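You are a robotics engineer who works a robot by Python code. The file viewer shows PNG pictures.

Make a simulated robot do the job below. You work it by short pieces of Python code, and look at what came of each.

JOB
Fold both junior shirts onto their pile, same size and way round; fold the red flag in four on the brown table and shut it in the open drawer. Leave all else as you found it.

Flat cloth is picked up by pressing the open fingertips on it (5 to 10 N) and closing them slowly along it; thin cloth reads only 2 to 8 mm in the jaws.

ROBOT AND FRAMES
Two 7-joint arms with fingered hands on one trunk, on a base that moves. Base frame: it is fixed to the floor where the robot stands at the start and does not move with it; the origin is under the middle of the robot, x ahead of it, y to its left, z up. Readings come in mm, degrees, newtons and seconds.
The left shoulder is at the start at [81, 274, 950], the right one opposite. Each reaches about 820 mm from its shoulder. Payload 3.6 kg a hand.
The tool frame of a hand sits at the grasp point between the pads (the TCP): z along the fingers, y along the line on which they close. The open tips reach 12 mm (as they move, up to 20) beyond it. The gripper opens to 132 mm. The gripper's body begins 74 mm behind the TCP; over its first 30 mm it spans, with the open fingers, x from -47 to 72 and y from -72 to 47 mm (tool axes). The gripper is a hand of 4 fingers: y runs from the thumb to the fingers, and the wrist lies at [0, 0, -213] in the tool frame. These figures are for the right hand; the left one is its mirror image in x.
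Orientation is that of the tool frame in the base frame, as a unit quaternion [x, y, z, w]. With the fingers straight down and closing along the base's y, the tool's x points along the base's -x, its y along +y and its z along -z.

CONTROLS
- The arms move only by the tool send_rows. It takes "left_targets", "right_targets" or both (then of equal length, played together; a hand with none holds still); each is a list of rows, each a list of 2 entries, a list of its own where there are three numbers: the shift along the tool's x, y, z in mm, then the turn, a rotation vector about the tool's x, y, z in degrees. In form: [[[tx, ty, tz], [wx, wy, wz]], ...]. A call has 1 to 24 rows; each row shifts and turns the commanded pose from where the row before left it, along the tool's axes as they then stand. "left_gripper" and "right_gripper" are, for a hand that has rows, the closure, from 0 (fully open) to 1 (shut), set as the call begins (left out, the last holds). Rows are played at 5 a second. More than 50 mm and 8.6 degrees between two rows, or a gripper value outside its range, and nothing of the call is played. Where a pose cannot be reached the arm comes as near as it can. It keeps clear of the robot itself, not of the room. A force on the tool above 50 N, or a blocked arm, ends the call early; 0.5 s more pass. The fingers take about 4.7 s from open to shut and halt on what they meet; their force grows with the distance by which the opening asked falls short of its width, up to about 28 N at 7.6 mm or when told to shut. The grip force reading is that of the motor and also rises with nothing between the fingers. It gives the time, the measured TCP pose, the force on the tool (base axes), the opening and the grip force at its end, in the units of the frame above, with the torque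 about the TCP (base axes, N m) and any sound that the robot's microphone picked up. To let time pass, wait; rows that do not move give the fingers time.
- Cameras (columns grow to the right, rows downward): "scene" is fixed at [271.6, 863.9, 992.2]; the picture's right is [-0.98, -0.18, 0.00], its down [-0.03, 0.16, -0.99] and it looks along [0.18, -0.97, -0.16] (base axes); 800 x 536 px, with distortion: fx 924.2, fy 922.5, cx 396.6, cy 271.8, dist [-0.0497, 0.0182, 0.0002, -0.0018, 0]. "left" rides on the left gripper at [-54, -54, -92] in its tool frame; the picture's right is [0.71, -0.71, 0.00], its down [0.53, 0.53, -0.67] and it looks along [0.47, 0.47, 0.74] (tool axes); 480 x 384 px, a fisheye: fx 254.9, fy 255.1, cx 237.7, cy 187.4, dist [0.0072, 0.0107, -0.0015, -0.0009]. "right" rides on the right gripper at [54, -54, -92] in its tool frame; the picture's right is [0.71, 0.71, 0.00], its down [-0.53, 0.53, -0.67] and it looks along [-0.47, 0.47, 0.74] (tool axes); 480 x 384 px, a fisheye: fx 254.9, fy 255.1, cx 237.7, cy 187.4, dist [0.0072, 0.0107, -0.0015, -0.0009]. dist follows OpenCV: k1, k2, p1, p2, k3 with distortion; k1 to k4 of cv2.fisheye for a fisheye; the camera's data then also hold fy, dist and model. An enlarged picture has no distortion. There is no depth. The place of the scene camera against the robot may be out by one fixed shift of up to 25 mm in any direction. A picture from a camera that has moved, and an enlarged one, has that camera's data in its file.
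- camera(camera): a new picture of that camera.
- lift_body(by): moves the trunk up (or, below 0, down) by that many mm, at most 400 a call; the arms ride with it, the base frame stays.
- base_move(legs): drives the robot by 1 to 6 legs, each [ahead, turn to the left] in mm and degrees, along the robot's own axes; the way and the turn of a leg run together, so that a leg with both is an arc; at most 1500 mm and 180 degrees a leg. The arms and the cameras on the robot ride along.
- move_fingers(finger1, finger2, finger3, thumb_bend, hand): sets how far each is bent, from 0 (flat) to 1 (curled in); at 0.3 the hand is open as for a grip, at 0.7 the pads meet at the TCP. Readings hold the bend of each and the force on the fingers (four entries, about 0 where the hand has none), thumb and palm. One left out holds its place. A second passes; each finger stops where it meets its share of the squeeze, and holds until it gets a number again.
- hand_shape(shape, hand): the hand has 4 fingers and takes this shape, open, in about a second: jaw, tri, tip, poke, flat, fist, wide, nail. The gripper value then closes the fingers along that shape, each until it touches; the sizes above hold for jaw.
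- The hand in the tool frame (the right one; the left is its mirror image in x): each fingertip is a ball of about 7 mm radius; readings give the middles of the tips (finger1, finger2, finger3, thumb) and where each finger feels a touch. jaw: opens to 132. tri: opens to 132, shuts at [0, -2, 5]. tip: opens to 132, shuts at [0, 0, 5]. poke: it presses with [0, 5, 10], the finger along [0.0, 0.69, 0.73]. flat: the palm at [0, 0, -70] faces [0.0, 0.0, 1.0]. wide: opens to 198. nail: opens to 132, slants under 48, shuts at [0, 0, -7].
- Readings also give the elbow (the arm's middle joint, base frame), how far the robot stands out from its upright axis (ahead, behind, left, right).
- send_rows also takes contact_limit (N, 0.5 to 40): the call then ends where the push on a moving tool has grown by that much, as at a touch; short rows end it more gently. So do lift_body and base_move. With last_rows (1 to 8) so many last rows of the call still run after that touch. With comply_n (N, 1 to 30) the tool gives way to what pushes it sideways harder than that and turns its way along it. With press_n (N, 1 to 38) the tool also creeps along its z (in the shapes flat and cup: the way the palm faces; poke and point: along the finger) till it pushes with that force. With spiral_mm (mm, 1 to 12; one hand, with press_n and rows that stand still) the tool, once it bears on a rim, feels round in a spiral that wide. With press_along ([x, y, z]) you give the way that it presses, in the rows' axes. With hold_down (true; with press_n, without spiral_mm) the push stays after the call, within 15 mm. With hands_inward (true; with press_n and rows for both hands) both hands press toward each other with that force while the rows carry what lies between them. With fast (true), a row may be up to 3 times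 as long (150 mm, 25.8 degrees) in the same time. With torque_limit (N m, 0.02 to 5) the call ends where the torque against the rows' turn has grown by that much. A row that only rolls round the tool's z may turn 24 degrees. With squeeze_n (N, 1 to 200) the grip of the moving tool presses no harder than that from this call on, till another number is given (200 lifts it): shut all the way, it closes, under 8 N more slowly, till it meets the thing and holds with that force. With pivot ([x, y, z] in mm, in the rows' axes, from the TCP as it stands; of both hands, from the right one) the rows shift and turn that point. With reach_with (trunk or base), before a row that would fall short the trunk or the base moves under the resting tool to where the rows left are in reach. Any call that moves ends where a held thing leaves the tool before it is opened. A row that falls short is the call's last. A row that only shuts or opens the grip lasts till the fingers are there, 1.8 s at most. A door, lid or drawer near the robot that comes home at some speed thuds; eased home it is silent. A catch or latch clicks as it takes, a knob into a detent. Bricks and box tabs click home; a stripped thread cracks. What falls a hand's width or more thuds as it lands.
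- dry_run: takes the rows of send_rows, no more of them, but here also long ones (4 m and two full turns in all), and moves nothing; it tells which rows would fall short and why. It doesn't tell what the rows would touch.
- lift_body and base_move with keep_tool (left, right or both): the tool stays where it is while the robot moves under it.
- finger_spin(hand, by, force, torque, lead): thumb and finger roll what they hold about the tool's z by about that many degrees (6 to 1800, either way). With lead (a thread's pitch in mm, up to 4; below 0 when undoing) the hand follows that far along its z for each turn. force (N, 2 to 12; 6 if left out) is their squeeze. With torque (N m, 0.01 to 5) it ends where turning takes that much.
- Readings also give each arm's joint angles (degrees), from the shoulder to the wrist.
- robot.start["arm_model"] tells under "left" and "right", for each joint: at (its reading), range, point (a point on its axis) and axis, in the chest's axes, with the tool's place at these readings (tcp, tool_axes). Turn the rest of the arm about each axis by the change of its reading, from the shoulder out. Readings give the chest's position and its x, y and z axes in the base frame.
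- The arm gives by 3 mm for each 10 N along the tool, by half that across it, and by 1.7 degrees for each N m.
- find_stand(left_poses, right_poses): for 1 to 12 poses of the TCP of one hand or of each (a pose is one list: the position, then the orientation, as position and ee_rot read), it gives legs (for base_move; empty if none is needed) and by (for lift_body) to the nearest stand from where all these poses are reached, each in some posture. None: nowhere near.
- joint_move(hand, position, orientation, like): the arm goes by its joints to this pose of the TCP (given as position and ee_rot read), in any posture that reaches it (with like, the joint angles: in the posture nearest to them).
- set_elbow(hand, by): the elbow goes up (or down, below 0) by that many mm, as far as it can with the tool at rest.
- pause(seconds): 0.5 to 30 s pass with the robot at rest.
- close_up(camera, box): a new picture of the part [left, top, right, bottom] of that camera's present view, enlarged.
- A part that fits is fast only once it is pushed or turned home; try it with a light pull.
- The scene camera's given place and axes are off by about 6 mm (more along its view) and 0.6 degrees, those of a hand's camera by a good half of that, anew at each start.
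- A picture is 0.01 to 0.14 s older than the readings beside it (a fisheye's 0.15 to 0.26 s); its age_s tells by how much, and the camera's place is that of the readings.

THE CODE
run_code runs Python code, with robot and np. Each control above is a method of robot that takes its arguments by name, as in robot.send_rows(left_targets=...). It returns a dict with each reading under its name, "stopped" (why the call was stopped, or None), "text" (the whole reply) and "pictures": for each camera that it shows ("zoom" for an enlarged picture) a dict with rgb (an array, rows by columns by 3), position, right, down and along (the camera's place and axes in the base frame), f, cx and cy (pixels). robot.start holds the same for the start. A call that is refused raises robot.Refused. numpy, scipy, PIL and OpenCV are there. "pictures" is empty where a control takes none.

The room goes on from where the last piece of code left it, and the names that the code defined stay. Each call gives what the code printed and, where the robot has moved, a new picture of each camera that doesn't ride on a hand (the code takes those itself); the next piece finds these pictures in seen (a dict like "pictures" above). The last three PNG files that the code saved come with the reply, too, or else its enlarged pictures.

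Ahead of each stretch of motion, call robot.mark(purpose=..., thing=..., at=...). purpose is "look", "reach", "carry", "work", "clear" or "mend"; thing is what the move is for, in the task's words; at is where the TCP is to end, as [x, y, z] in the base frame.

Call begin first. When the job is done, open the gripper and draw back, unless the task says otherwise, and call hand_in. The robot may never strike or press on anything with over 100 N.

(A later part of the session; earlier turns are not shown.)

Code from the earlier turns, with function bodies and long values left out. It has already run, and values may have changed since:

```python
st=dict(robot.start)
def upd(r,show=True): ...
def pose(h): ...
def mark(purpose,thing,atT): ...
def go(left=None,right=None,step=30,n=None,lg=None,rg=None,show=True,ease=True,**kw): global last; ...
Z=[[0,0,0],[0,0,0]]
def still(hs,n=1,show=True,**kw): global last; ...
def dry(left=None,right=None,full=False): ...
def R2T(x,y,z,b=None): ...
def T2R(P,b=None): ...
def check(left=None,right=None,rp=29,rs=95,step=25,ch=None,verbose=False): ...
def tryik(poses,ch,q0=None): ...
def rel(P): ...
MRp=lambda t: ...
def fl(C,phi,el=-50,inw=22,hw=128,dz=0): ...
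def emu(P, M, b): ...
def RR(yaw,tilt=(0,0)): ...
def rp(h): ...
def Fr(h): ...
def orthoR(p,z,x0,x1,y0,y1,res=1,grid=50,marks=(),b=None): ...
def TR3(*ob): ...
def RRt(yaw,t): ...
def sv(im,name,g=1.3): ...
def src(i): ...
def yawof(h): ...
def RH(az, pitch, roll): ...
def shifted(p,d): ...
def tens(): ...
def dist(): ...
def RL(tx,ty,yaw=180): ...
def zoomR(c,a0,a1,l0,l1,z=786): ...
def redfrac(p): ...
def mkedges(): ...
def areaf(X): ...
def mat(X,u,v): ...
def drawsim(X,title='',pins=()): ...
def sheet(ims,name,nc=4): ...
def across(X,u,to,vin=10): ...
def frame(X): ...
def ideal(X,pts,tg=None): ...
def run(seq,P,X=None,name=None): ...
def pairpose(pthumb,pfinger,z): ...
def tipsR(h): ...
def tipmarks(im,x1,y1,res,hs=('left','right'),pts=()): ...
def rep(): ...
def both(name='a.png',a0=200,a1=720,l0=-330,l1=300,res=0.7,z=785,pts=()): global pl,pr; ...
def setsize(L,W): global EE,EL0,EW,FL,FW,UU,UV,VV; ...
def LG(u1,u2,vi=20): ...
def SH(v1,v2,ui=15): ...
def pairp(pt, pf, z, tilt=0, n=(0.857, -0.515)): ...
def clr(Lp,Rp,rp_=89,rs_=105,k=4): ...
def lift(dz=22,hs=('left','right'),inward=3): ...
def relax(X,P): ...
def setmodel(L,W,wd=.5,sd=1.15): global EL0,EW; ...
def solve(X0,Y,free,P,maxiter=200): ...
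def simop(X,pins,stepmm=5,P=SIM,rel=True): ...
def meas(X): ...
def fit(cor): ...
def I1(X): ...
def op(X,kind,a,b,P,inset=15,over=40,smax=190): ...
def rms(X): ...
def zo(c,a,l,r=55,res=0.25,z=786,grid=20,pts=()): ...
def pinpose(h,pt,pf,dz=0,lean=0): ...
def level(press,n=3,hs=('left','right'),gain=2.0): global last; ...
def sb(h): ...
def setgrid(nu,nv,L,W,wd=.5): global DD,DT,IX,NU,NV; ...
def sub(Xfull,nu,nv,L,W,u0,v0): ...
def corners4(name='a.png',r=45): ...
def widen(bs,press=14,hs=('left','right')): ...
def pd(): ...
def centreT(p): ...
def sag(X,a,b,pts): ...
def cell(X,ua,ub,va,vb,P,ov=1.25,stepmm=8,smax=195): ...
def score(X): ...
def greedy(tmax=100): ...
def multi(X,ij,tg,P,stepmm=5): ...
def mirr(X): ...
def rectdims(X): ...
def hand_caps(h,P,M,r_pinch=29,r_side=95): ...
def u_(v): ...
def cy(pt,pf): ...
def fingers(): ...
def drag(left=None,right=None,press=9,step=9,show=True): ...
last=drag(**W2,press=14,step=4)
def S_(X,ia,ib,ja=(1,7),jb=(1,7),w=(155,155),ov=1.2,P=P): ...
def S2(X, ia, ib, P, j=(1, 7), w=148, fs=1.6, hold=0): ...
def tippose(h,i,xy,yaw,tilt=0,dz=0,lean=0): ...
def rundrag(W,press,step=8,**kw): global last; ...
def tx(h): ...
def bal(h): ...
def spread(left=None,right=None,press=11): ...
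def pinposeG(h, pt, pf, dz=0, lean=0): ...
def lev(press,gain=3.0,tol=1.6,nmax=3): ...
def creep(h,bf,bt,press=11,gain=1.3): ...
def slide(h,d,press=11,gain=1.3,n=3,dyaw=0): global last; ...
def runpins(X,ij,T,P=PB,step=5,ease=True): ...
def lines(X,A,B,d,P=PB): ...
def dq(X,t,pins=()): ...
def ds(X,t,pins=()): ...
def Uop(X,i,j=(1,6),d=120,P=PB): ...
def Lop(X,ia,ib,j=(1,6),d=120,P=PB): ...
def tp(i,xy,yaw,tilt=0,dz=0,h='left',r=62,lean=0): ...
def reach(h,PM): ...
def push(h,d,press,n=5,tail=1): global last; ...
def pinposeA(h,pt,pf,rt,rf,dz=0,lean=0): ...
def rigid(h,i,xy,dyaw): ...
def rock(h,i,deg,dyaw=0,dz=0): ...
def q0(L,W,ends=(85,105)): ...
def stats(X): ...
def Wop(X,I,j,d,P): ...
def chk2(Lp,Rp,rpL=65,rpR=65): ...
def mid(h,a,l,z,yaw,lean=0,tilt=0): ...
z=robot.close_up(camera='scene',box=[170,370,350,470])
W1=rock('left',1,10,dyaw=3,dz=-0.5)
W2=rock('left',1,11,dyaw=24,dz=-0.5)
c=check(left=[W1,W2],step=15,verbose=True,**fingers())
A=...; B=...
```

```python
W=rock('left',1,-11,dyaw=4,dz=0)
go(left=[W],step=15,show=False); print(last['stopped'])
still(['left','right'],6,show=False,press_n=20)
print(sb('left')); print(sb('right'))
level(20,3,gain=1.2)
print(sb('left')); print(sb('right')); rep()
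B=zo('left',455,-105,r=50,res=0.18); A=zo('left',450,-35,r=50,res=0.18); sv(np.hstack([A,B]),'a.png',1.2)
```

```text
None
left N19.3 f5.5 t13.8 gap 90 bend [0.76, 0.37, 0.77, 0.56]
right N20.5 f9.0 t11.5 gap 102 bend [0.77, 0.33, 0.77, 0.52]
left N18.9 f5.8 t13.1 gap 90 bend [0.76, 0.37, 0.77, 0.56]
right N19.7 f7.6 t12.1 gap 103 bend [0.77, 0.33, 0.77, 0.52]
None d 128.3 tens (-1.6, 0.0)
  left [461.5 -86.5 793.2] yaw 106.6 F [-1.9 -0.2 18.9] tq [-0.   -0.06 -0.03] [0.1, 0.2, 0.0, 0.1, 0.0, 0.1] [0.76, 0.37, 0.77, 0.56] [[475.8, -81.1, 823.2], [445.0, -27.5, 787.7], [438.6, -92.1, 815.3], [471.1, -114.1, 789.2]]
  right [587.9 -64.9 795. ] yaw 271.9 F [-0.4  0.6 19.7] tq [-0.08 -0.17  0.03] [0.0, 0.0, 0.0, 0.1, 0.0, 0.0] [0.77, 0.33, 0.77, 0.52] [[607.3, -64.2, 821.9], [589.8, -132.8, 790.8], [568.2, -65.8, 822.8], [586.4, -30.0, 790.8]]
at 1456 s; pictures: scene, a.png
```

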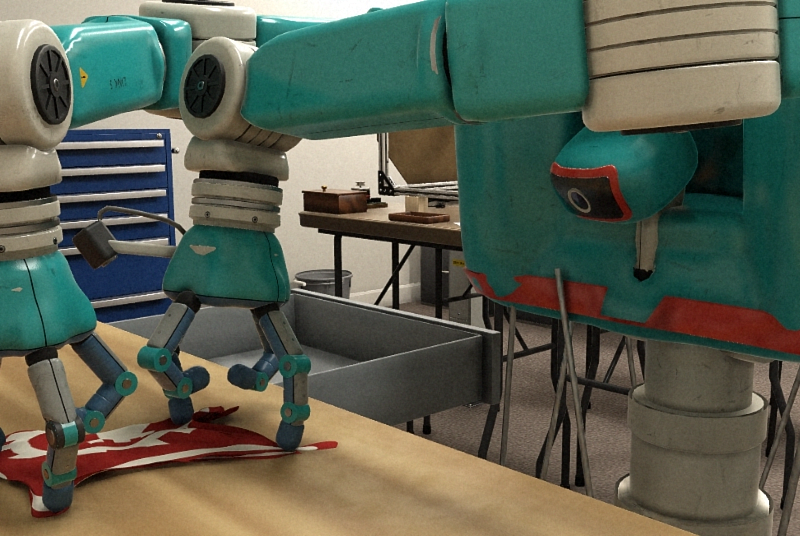

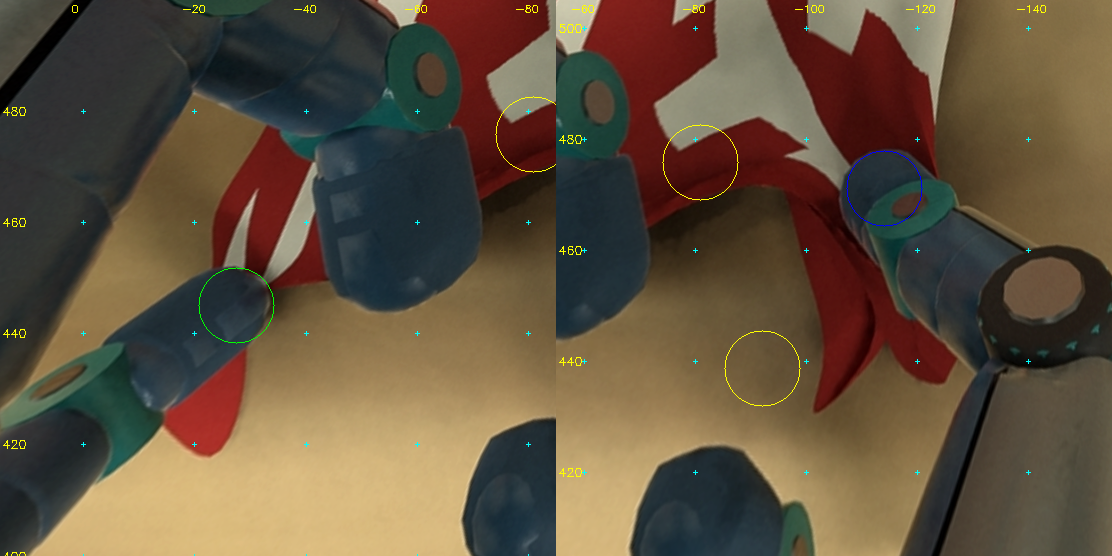

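```python
mark('work','red flag',R2T(427,-86,794))
slide('left',(-18,0),press=20,gain=0.3,n=5,dyaw=-4)
rep()
both('a.png',350,650,-220,80,res=0.45)
```

```text
None left N20.3 f3.4 t16.9 gap 89 bend [0.76, 0.38, 0.77, 0.56] thumb [ 456.2 -111.9] finger [436.3 -25. ] tens (7.6, 1.2) | other right N18.7 f9.9 t8.8 gap 103 
None d 140.5 tens (7.6, 1.2)
  left [448.7 -84.  793.4] yaw 103.0 F [ 7.3  1.1 20.3] tq [-0.29 -0.21  0.01] [0.0, 0.1, 0.0, 0.0, 0.5, 0.0] [0.76, 0.38, 0.77, 0.56] [[462.8, -79.7, 823.6], [436.3, -25.0, 787.8], [425.2, -88.3, 815.2], [456.2, -111.9, 789.0]]
  right [587.8 -65.1 795.1] yaw 271.9 F [-1.7  2.  18.7] tq [-0.32 -0.15 -0.09] [0.1, 0.1, 0.1, 0.0, 0.0, 0.1] [0.77, 0.33, 0.77, 0.52] [[607.2, -64.5, 822.0], [590.7, -132.0, 791.4], [568.2, -66.0, 823.0], [586.2, -29.5, 792.0]]
at 1458 s; pictures: scene, a.png
```

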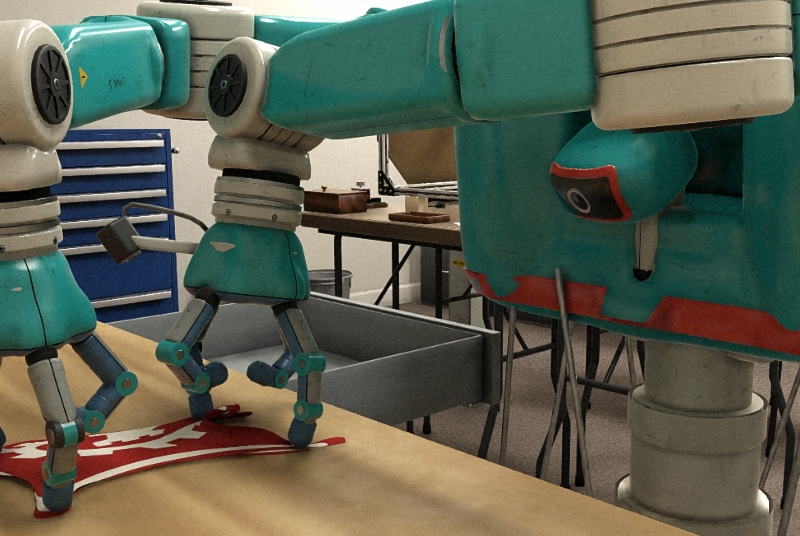

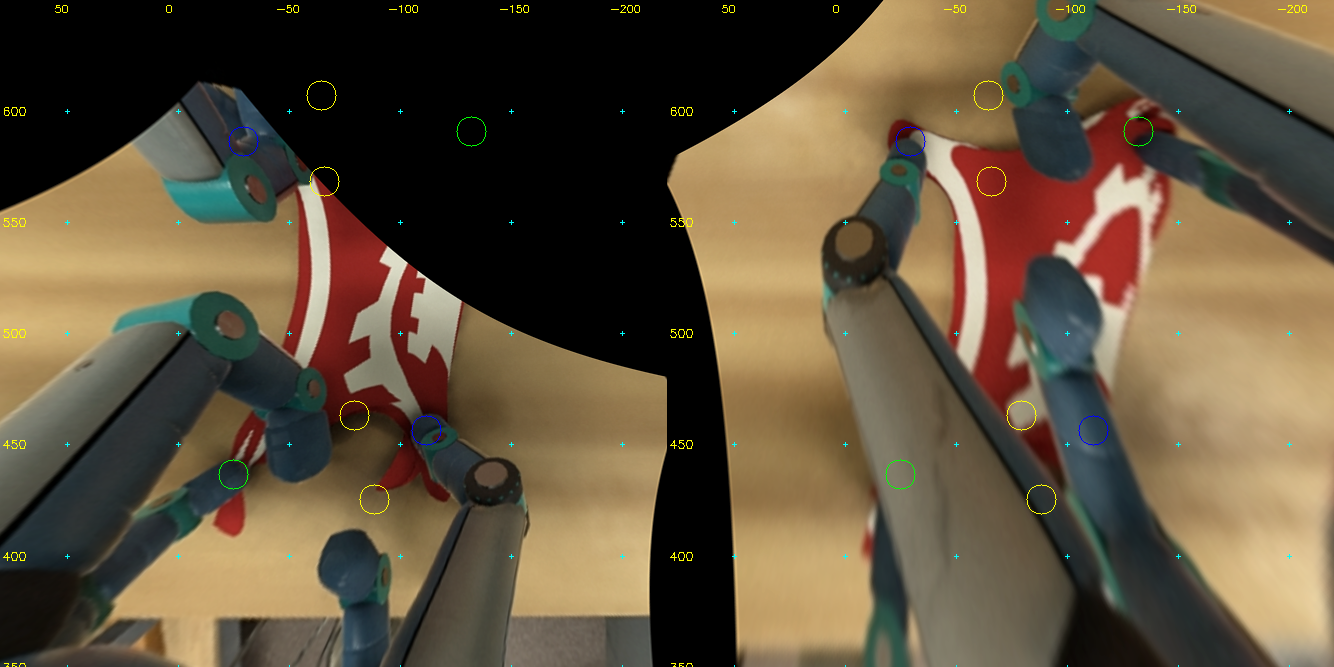

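```python
slide('left',(-17,0),press=20,gain=1.0,n=5,dyaw=-3)
rep()
both('a.png',350,650,-220,80,res=0.45)
z=robot.close_up(camera='scene',box=[0,360,380,536]); sv(z['pictures']['zoom']['rgb'],'z.png',1.1)
```

```text
None left N21.1 f2.4 t18.7 gap 89 bend [0.76, 0.39, 0.77, 0.55] thumb [ 437.9 -114.2] finger [422.8 -26.7] tens (8.9, 3.4) | other right N21.4 f10.0 t11.4 gap 10
None d 155.7 tens (8.9, 3.4)
  left [432.5 -84.4 793.4] yaw 99.7 F [ 8.8 -0.8 21.1] tq [-0.44 -0.3  -0.01] [0.0, 0.4, 0.0, 0.1, 1.5, 0.1] [0.76, 0.39, 0.77, 0.55] [[447.0, -81.3, 823.6], [422.8, -26.7, 787.9], [408.9, -87.6, 815.2], [437.9, -114.2, 789.5]]
  right [586.9 -64.6 795.1] yaw 271.6 F [-3.8  1.4 21.4] tq [-0.28 -0.17 -0.26] [0.1, 0.1, 0.1, 0.1, 0.0, 0.0] [0.77, 0.33, 0.77, 0.52] [[606.3, -64.0, 822.0], [589.4, -131.5, 791.5], [567.3, -65.3, 823.0], [586.9, -30.9, 791.2]]
at 1464 s; pictures: scene, a.png, z.png
```

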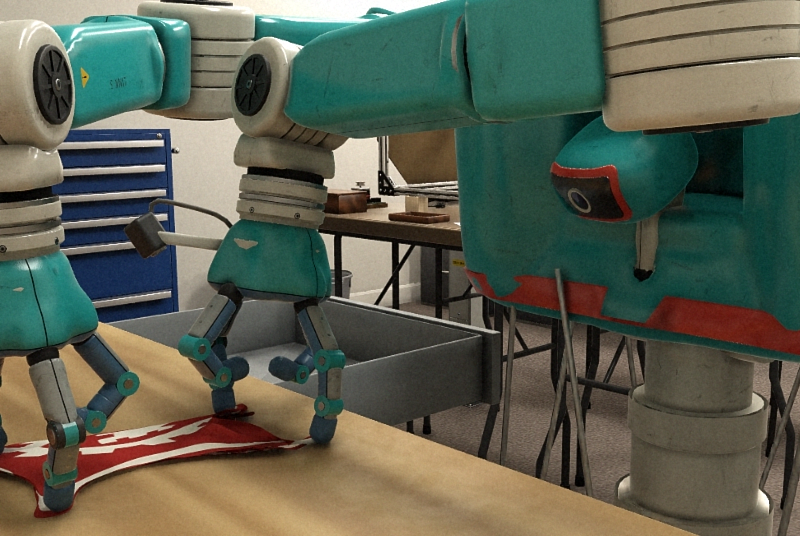

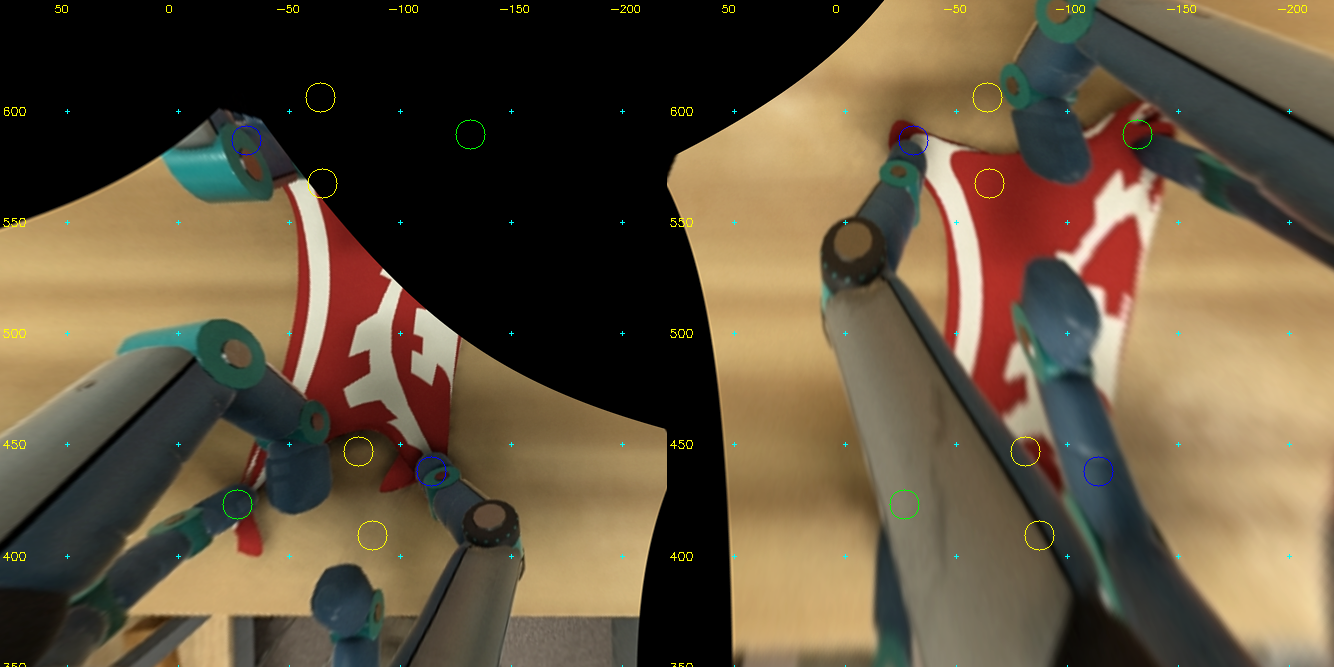

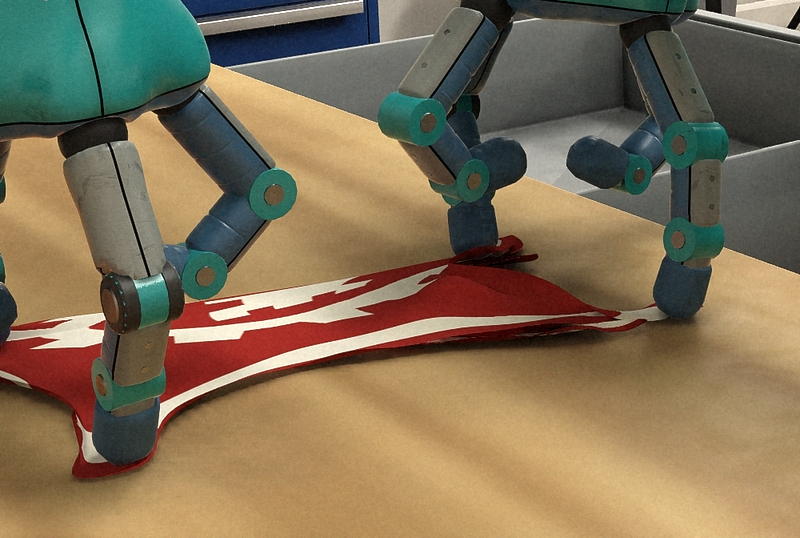

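```python
push('left',(4,0),12,n=2)
W1=rock('left',3,-9,dyaw=0,dz=0.5); W2=rock('left',3,-10,dyaw=-20,dz=0.5)
c=check(left=[W1,W2],step=15,verbose=True,**fingers())
mark('mend','red flag',W2[0])
go(left=[W1,W2],step=15,show=False); print(last['stopped'])
rep()
A=zo('left',450,-50,r=60,res=0.2); sv(A,'a.png',1.3)
z=robot.close_up(camera='scene',box=[170,370,370,480]); sv(z['pictures']['zoom']['rgb'],'z2.png',1.1)
```

```text
None L [[420.8, -27.6, 787.6], [434.5, -114.1, 790.2]] [-2.5 -0.8  8.9] R [[590.0, -132.4, 791.5], [586.6, -30.2, 791.9]] [-3.   0.6 13.4]
n 10 hands (35.5, 'sideB', 'sideB', 0) arms (-5.3, 'wrist', 'fore', 3) ik err 0.0 q end {'left': [98, 5, -80, 73, -102, 91, -11], 'right': [94, 18, -81, 45, -83, 85, -47]}
[35, 36, 36, 37, 37, 38, 38, 38, 38, 38] [0.0, 0.0, 0.0, 0.0, 0.0, 0.0, 0.0, 0.0, 0.0, 0.0]
None
None d 149.2 tens (-3.0, 3.2)
  left [439.4 -85.2 798.1] yaw 81.5 F [-2.9  0.5  7.7] tq [-0.4  -0.12 -0.08] [0.0, 0.0, 0.1, 0.1, 0.0, 0.1] [0.76, 0.39, 0.77, 0.56] [[453.5, -91.5, 828.0], [448.8, -28.7, 801.0], [415.5, -84.3, 819.8], [435.8, -111.2, 789.3]]
  right [587.2 -65.5 795.3] yaw 271.9 F [-3.   0.6 14.2] tq [-0.24 -0.21 -0.1 ] [0.1, 0.1, 0.0, 0.0, 0.0, 0.0] [0.77, 0.33, 0.77, 0.52] [[606.7, -64.8, 822.1], [590.1, -132.4, 791.7], [567.6, -66.4, 823.2], [586.5, -30.3, 791.8]]
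at 1471 s; pictures: scene, a.png, z2.png
```

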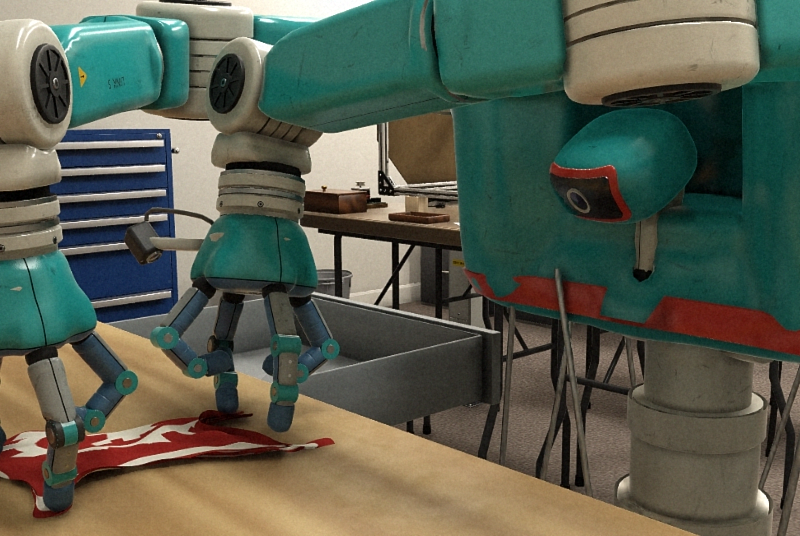

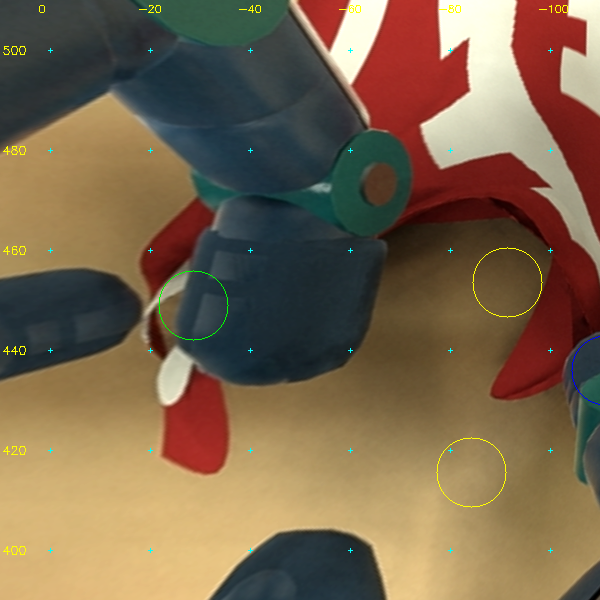

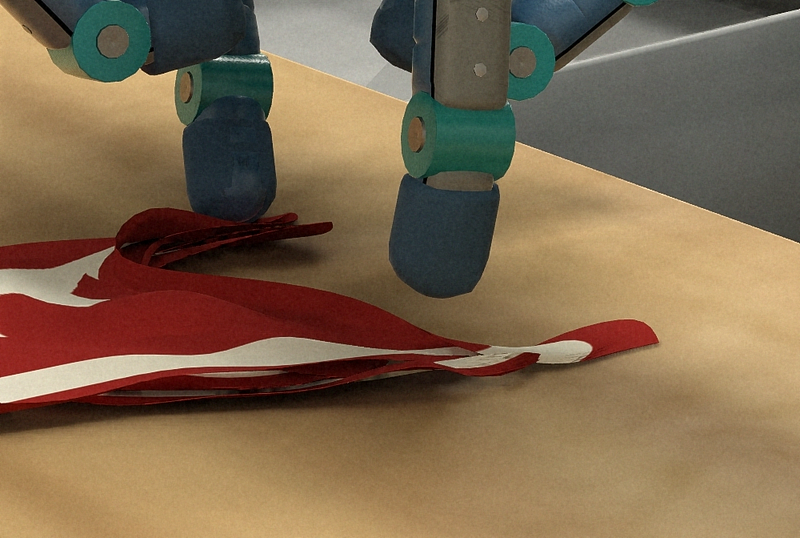

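```python
upd(robot.move_fingers(finger2=0.43,hand='left'),False)
W1=rock('left',3,10,dyaw=-10,dz=0.5)
c=check(left=[W1],step=15,verbose=True,**fingers())
P,M=W1; print([T2R(P+M@np.array(t)).round(1) for t in st['left_fingertips']])
```

```text
n 6 hands (32.6, 'sideB', 'sideB', 5) arms (9.2, 'wrist', 'fore', 0) ik err 0.0 q end {'left': [93, 12, -78, 82, -103, 80, -22], 'right': [94, 18, -81, 45, -83, 85, -47]}
[36, 35, 34, 33, 33, 32] [0.0, 0.0, 0.0, 0.0, 0.0, 0.0]
[array([459.5, -89.8, 824.1]), array([463.8, -38.8, 788.3]), array([423.3, -76.2, 815.9]), array([ 435.8, -111.2,  789.8])]
at 1472 s; pictures: scene
```

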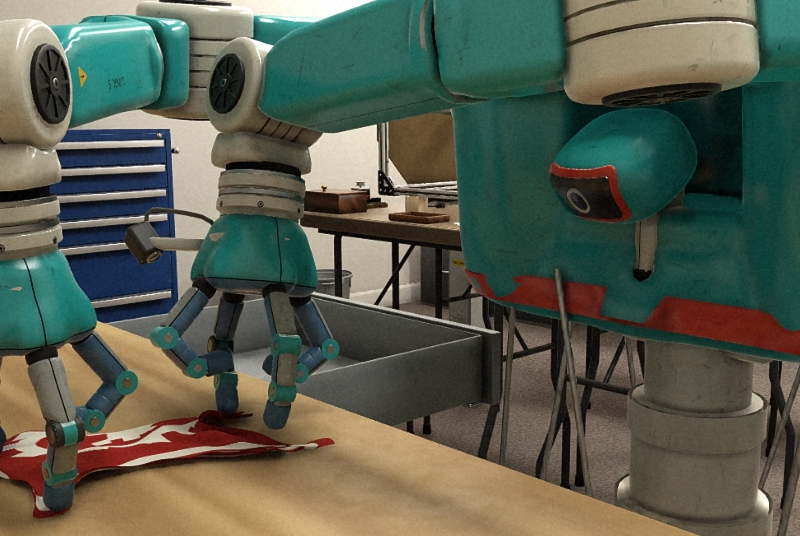

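```python
go(left=[W1],step=15,show=False); print(last['stopped'])
W2=rock('left',1,9,dz=-1)
if check(left=[W2],step=15,**fingers())>5:
    go(left=[W2],step=15,show=False); print(last['stopped'])
    still(['left'],4,show=False,press_n=10)
rep()
A=zo('left',450,-70,r=70,res=0.22); sv(A,'a.png',1.3)
z=robot.close_up(camera='scene',box=[170,370,370,480]); sv(z['pictures']['zoom']['rgb'],'z2.png',1.1)
```

```text
None
n 3 hands (26.9, 'sideB', 'sideB', 2) arms (26.6, 'cam', 'fore', 2) ik err 0.0 q end {'left': [89, 17, -74, 86, -102, 75, -24], 'right': [94, 18, -81, 45, -83, 85, -47]}
stopped in row 3 (left hand): the held thing left the tool; the commanded pose is now the measured one
None d 143.1 tens (-2.3, 1.2)
  left [445.9 -82.4 800.6] yaw 68.3 F [-2.3  2.6  8.9] tq [ 0.22 -0.31  0.1 ] [0.0, 0.0, 0.0, 0.1, 0.0, 0.0] [0.76, 0.43, 0.77, 0.56] [[461.5, -83.8, 830.4], [465.2, -37.1, 789.1], [425.2, -70.3, 822.3], [435.0, -110.9, 800.4]]
  right [587.9 -65.5 796.1] yaw 271.8 F [-1.  -0.7  3.7] tq [-0.09 -0.14 -0.02] [0.1, 0.0, 0.0, 0.0, 0.0, 0.1] [0.77, 0.34, 0.77, 0.52] [[607.3, -64.8, 823.0], [589.8, -131.3, 790.8], [568.2, -66.3, 824.0], [586.6, -28.9, 790.6]]
at 1476 s; pictures: scene, a.png, z2.png
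```

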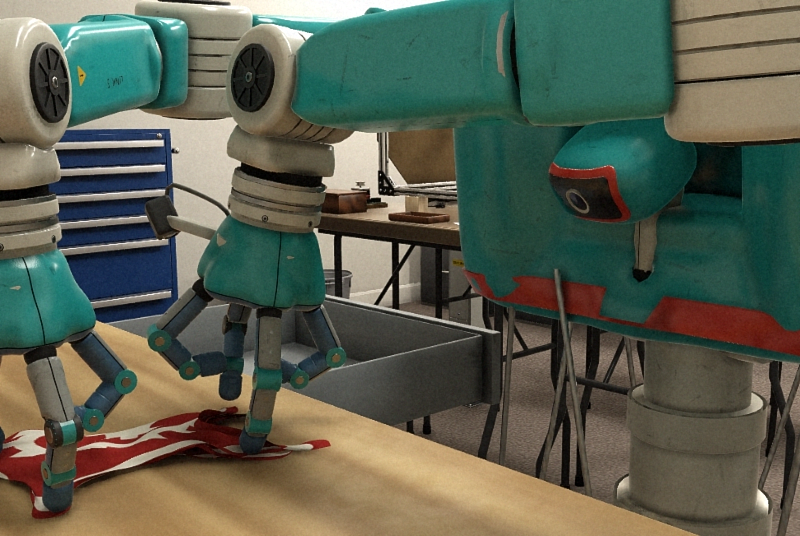

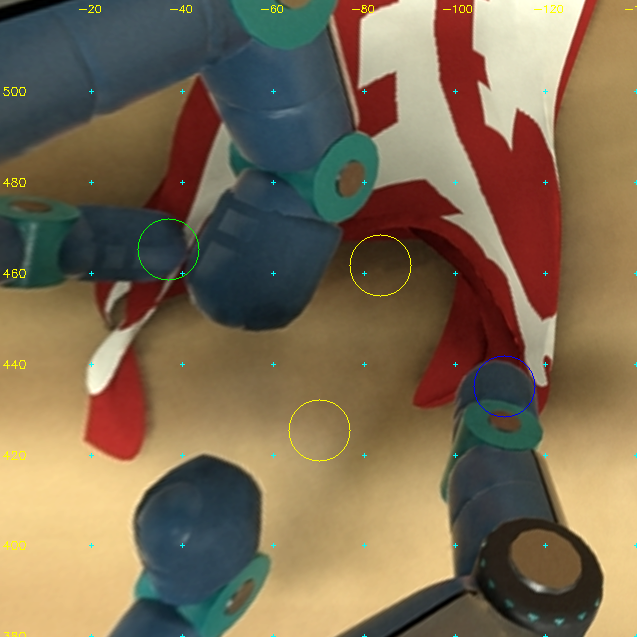

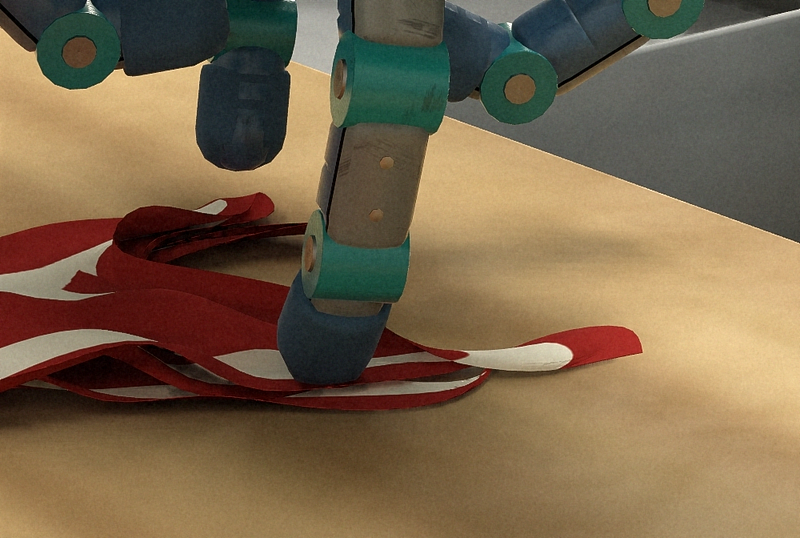

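```python
mark('work','red flag',R2T(418,-44,800))
still(['left','right'],3,show=False,press_n=13)
push('left',(-14,20),13,n=5)
rep()
both('a.png',350,650,-220,80,res=0.45)
```

```text
None L [[453.3, -24.8, 790.3], [424.0, -94.8, 798.2]] [ 3.5 -4.3 14.6] R [[588.6, -132.2, 791.0], [586.9, -29.5, 791.3]] [-2.1  1.  12.7]
None d 152.3 tens (3.2, 2.3)
  left [435.2 -66.5 798.5] yaw 67.5 F [ 3.5 -4.3 14.6] tq [ 0.29 -0.48 -0.28] [0.0, 0.3, 0.1, 0.0, 0.0, 0.0] [0.76, 0.47, 0.77, 0.56] [[450.4, -68.1, 828.5], [453.3, -24.8, 790.3], [414.4, -54.1, 819.9], [424.0, -94.8, 798.2]]
  right [587.5 -64.9 795.4] yaw 271.6 F [-2.1  1.  12.7] tq [-0.22 -0.17 -0.14] [0.1, 0.0, 0.0, 0.0, 0.0, 0.0] [0.77, 0.34, 0.77, 0.52] [[606.9, -64.3, 822.3], [588.6, -132.2, 791.0], [567.8, -65.6, 823.2], [586.9, -29.5, 791.3]]
at 1479 s; pictures: scene, a.png
```

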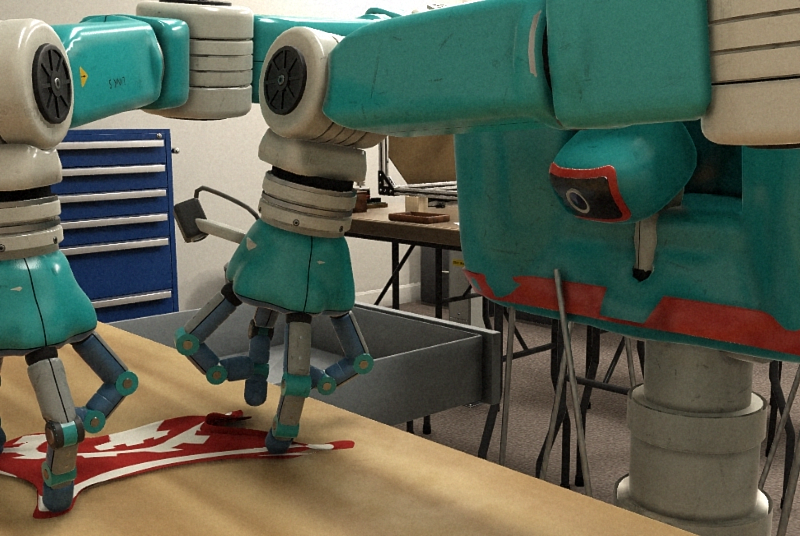

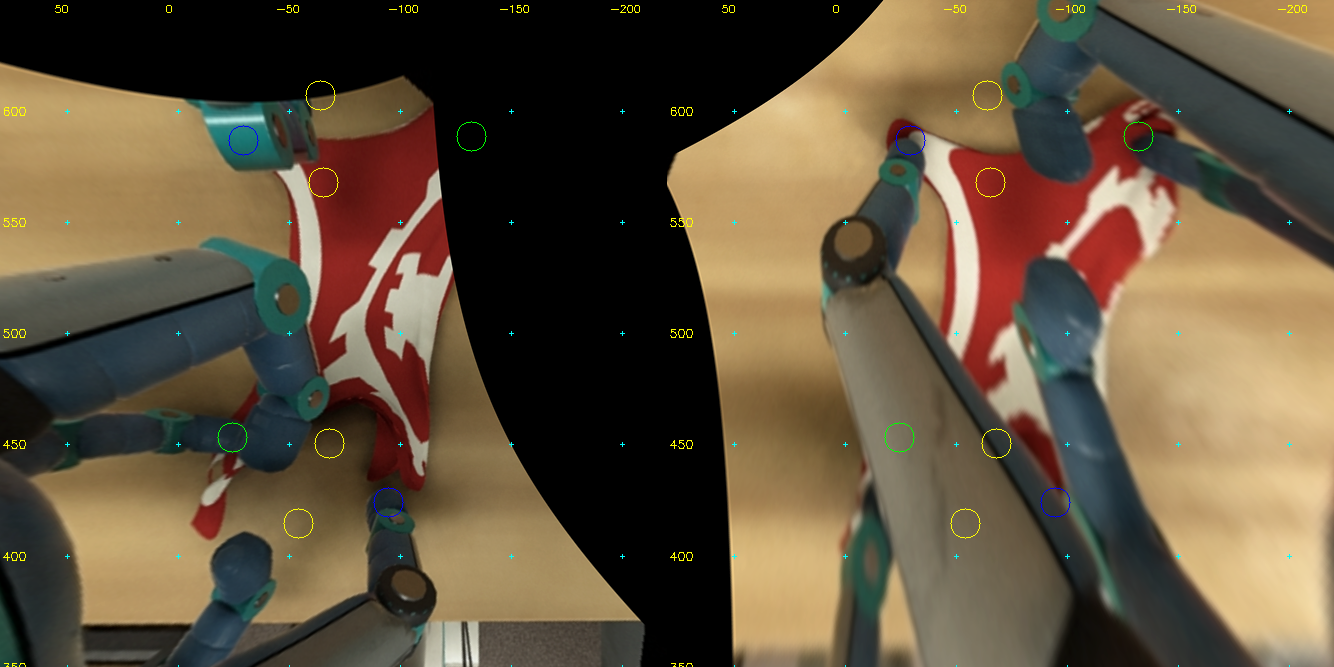

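```python
A=zo('left',450,-85,r=55,res=0.18); sv(A,'a.png',1.3)
z=robot.close_up(camera='scene',box=[170,370,370,480]); sv(z['pictures']['zoom']['rgb'],'z2.png',1.1)
print(st['left_fingertips'])
for dy in (14,18,22):
    W=rock('left',1,-6,dyaw=dy); P,M=W; print(dy,[T2R(P+M@np.array(t)).round(1) for t in st['left_fingertips']]); check(left=[W],step=15,**fingers())
```

```text
[[-20.5, 0.6, -26.7], [-0.2, 46.1, 2.6], [19.0, 0.8, -26.1], [0.3, -30.2, 4.1]]
14 [array([461.4, -71. , 824.1]), array([453.3, -24.8, 790.3]), array([423.2, -66.1, 815.5]), array([ 443.4, -100.5,  790.4])]
n 6 hands (18.6, 'sideB', 'sideB', 5) arms (35.8, 'cam', 'fore', 1) ik err 0.0 q end {'left': [92, 14, -78, 84, -105, 82, -8], 'right': [94, 18, -81, 45, -84, 84, -46]}
18 [array([464.6, -70.3, 824.1]), array([453.3, -24.8, 790.3]), array([426.1, -68.1, 815.5]), array([ 448.7, -101. ,  790.4])]
n 7 hands (14.8, 'sideB', 'sideB', 6) arms (33.7, 'fore', 'fore', 6) ik err 0.0 q end {'left': [93, 13, -78, 83, -105, 83, -4], 'right': [94, 18, -81, 45, -84, 84, -46]}
22 [array([467.8, -69.4, 824.1]), array([453.3, -24.8, 790.3]), array([429.2, -69.9, 815.5]), array([ 454. , -101.1,  790.4])]
n 8 hands (11.3, 'sideB', 'sideB', 7) arms (29.5, 'wrist', 'fore', 7) ik err 0.0 q end {'left': [93, 13, -78, 82, -105, 83, -1], 'right': [94, 18, -81, 45, -84, 84, -46]}
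at 1479 s; pictures: a.png, z2.png
```

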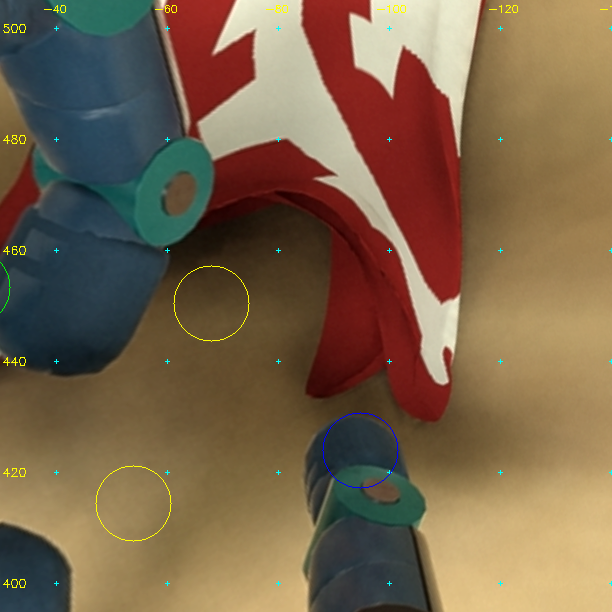

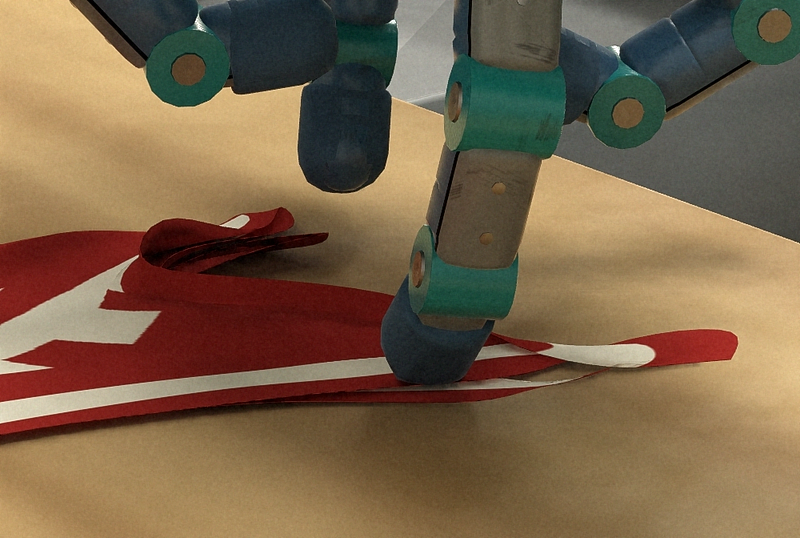

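```python
W1=rock('left',1,8,dyaw=3,dz=-2); W2=rock('left',1,7,dyaw=20,dz=-2); W3=rock('left',1,-6.5,dyaw=22,dz=-2)
if check(left=[W1,W2,W3],step=15,**fingers())>5:
    go(left=[W1,W2,W3],step=15,show=False); print(last['stopped'])
    still(['left','right'],4,show=False,press_n=15)
print(sb('left')); rep()
A=zo('left',450,-80,r=70,res=0.22); sv(A,'a.png',1.3)
z=robot.close_up(camera='scene',box=[170,370,370,480]); sv(z['pictures']['zoom']['rgb'],'z2.png',1.1)
```

```text
n 14 hands (10.8, 'sideB', 'sideB', 13) arms (23.7, 'cam', 'fore', 8) ik err 0.0 q end {'left': [92, 12, -77, 81, -105, 84, -1], 'right': [94, 18, -81, 45, -84, 84, -46]}
None
left N16.3 f9.2 t7.1 gap 73 bend [0.76, 0.46, 0.77, 0.57]
None d 134.9 tens (4.3, 2.9)
  left [452.8 -70.1 793.8] yaw 91.0 F [ 4.2 -1.9 16.3] tq [ 0.27 -0.21 -0.28] [0.1, 0.2, 0.1, 0.0, 0.0, 0.0] [0.76, 0.46, 0.77, 0.57] [[467.7, -68.8, 823.9], [453.2, -23.6, 789.3], [429.1, -69.4, 815.7], [454.1, -96.7, 790.3]]
  right [587.6 -64.9 795.4] yaw 271.6 F [-3.1  1.2 14.2] tq [-0.22 -0.13 -0.15] [0.0, 0.0, 0.0, 0.1, 0.1, 0.0] [0.77, 0.34, 0.77, 0.52] [[606.9, -64.4, 822.3], [588.6, -132.3, 791.0], [567.9, -65.7, 823.2], [587.0, -29.6, 791.3]]
at 1483 s; pictures: scene, a.png, z2.png
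```

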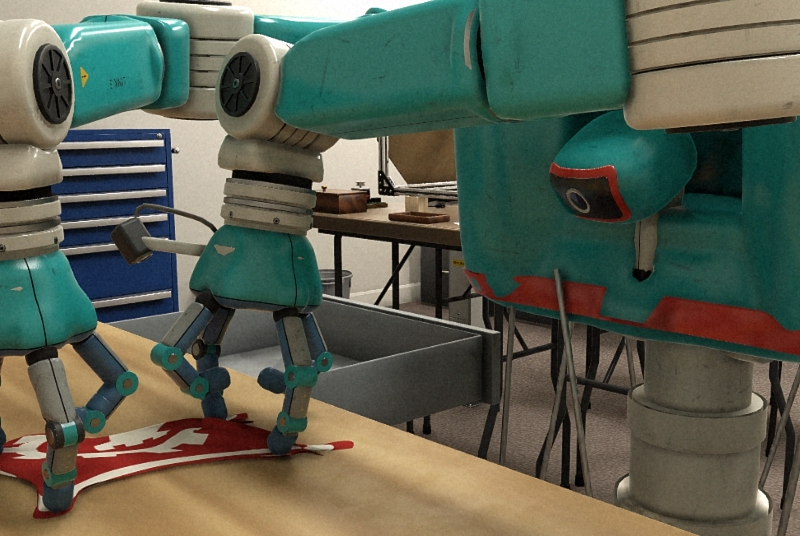

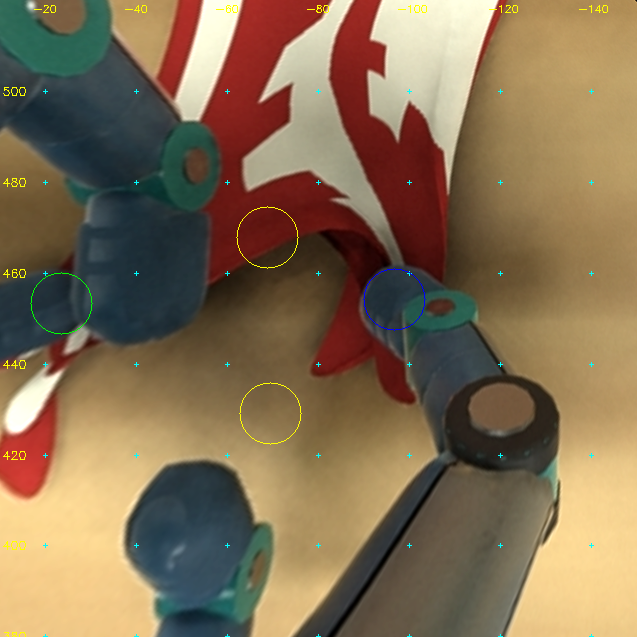

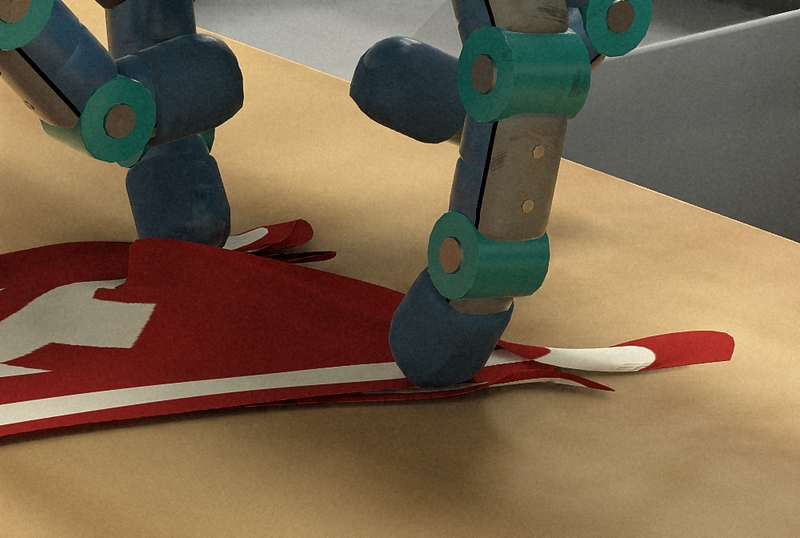

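```python
mark('work','red flag',pose('left')[0])
for b in (0.53,0.49):
    last=upd(robot.move_fingers(thumb_bend=b,hand='left'),False); print(last['stopped'],sb('left'),tipsR('left')[[1,3]].tolist(),Fr('left'),Fr('right'))
    if last['stopped']: break
A=zo('left',450,-80,r=70,res=0.22); sv(A,'a.png',1.3)
```

```text
None left N14.7 f6.8 t7.9 gap 79 bend [0.76, 0.47, 0.77, 0.53] [[452.7, -22.9, 789.1], [454.2, -102.3, 789.6]] [ 4.5 -0.2 14.7] [-3.4  0.5 14.2]
None left N14.2 f9.6 t4.6 gap 86 bend [0.76, 0.47, 0.77, 0.49] [[452.7, -23.0, 789.1], [454.6, -109.5, 789.4]] [ 4.8 -0.9 14.2] [-3.5  0.7 14.4]
at 1486 s; pictures: scene, a.png
```

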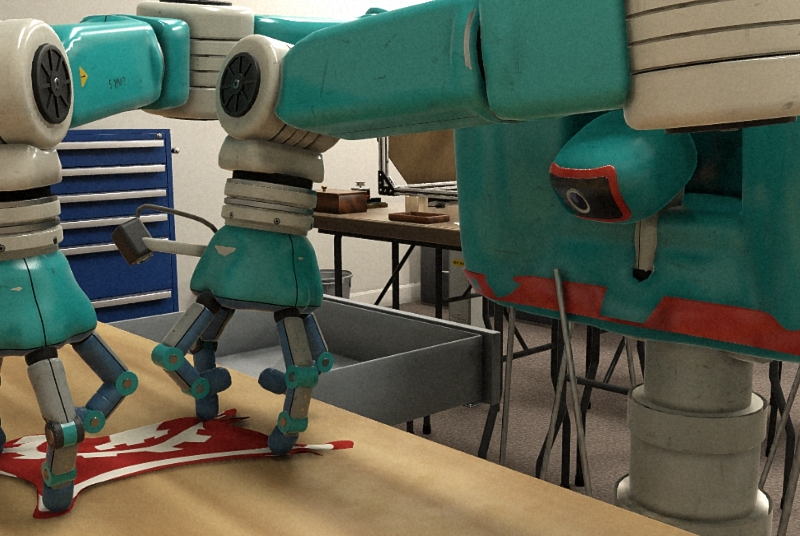

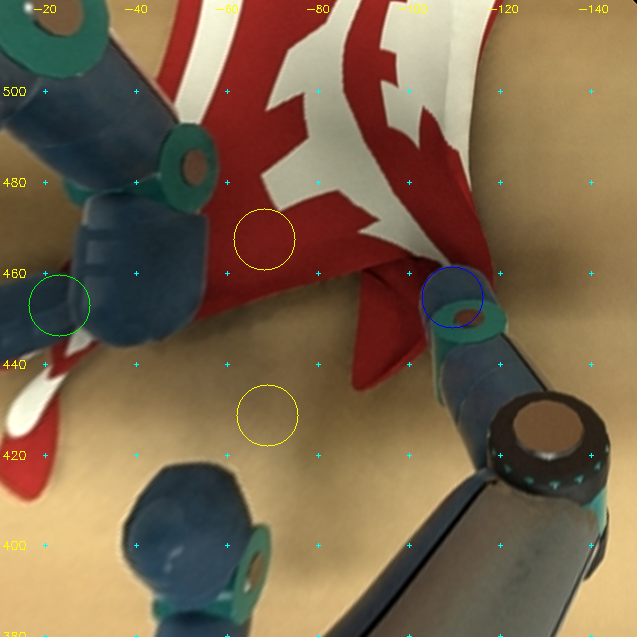

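```python
last=upd(robot.send_rows(left_targets=[[[0,0,0],[-1.0,0,0]],Z,Z],right_targets=[Z]*3,press_n=18),False); print(sb('left'))
for b in (0.45,0.41):
    last=upd(robot.move_fingers(thumb_bend=b,hand='left'),False); print(last['stopped'],sb('left'),tipsR('left')[[1,3]].tolist(),Fr('left'),Fr('right'),st['left_finger forces'])
    if last['stopped']: break
A=zo('left',450,-80,r=80,res=0.25); sv(A,'a.png',1.3)
```

```text
left N20.4 f8.9 t11.5 gap 87 bend [0.76, 0.46, 0.77, 0.49]
None left N19.8 f10.2 t9.6 gap 91 bend [0.76, 0.47, 0.77, 0.46] [[452.1, -23.2, 789.1], [454.4, -114.6, 789.4]] [ 3.3  0.7 19.8] [-1.6  0.4 17. ] [0.0, 0.3, 0.0, 0.0, 0.0, 0.0]
None left N20.1 f9.2 t10.9 gap 98 bend [0.76, 0.47, 0.77, 0.44] [[452.3, -23.1, 789.0], [455.4, -121.1, 788.7]] [ 3.1  1.8 20.1] [-1.5  0.5 16.8] [0.0, 0.3, 0.0, 0.1, 0.0, 0.0]
at 1490 s; pictures: scene, a.png
```

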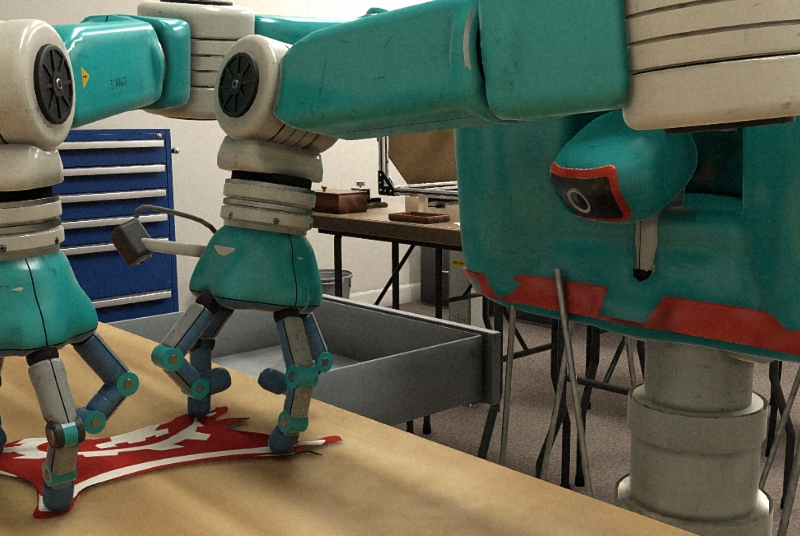

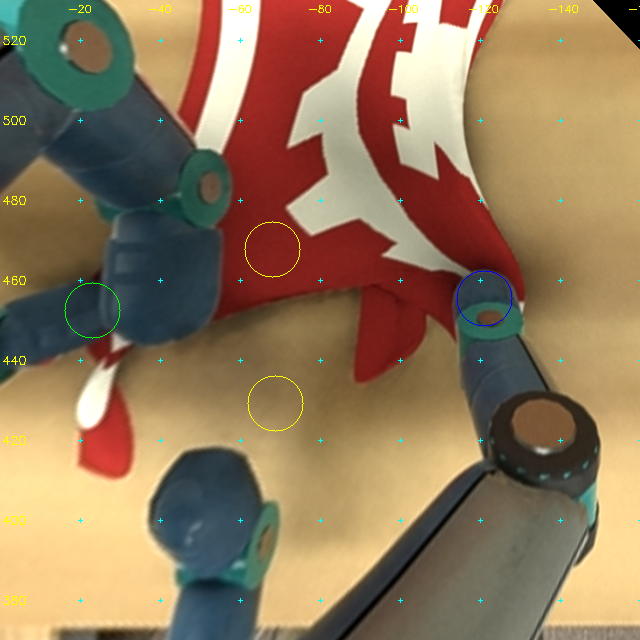

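```python
push('left',(-12,2),19,n=4)
print(sb('left'),tens())
both('b.png',350,650,-220,80,res=0.45)
if not last['stopped']:
    still(['left','right'],3,show=False,press_n=8)
mark('clear','red flag',pose('left')[0]+[0,0,45])
z0={h:pose(h)[0][2] for h in('left','right')}
for k in range(4):
    if min(pose(h)[0][2] for h in z0)>836: break
    go(left=[(np.r_[pose('left')[0][:2],840],pose('left')[1])],right=[(np.r_[pose('right')[0][:2],840],pose('right')[1])],step=10,show=False); print(last['stopped'])
rep()
both('a.png',350,650,-220,80,res=0.45)
```

```text
None L [[442.2, -19.3, 788.6], [445.6, -121.0, 788.0]] [ 7.8 -2.  20.2] R [[588.6, -131.3, 791.0], [586.0, -29.6, 791.9]] [-4.2  0.9 18.5]
left N20.2 f8.0 t12.2 gap 102 bend [0.76, 0.45, 0.77, 0.43] (8.1, 3.8)
stopped in row 3 (left hand): the held thing left the tool; the commanded pose is now the measured one
None
None d 150.4 tens (-1.0, 1.0)
  left [438.4 -65.8 840. ] yaw 91.7 F [-1.   1.5  1. ] tq [-0.22 -0.14 -0.03] [0.1, 0.0, 0.0, 0.0, 0.0, 0.0] [0.76, 0.43, 0.77, 0.42] [[453.6, -64.6, 870.0], [438.0, -14.4, 834.1], [414.9, -65.6, 862.2], [440.9, -120.5, 834.1]]
  right [588.8 -65.8 840.3] yaw 271.8 F [-1.  -0.3  0.3] tq [ 0.03 -0.14  0.  ] [0.0, 0.1, 0.1, 0.0, 0.0, 0.1] [0.77, 0.35, 0.77, 0.52] [[608.3, -65.2, 867.1], [591.5, -130.5, 835.0], [569.2, -66.7, 868.3], [586.6, -29.9, 836.1]]
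at 1497 s; pictures: scene, b.png, a.png
```

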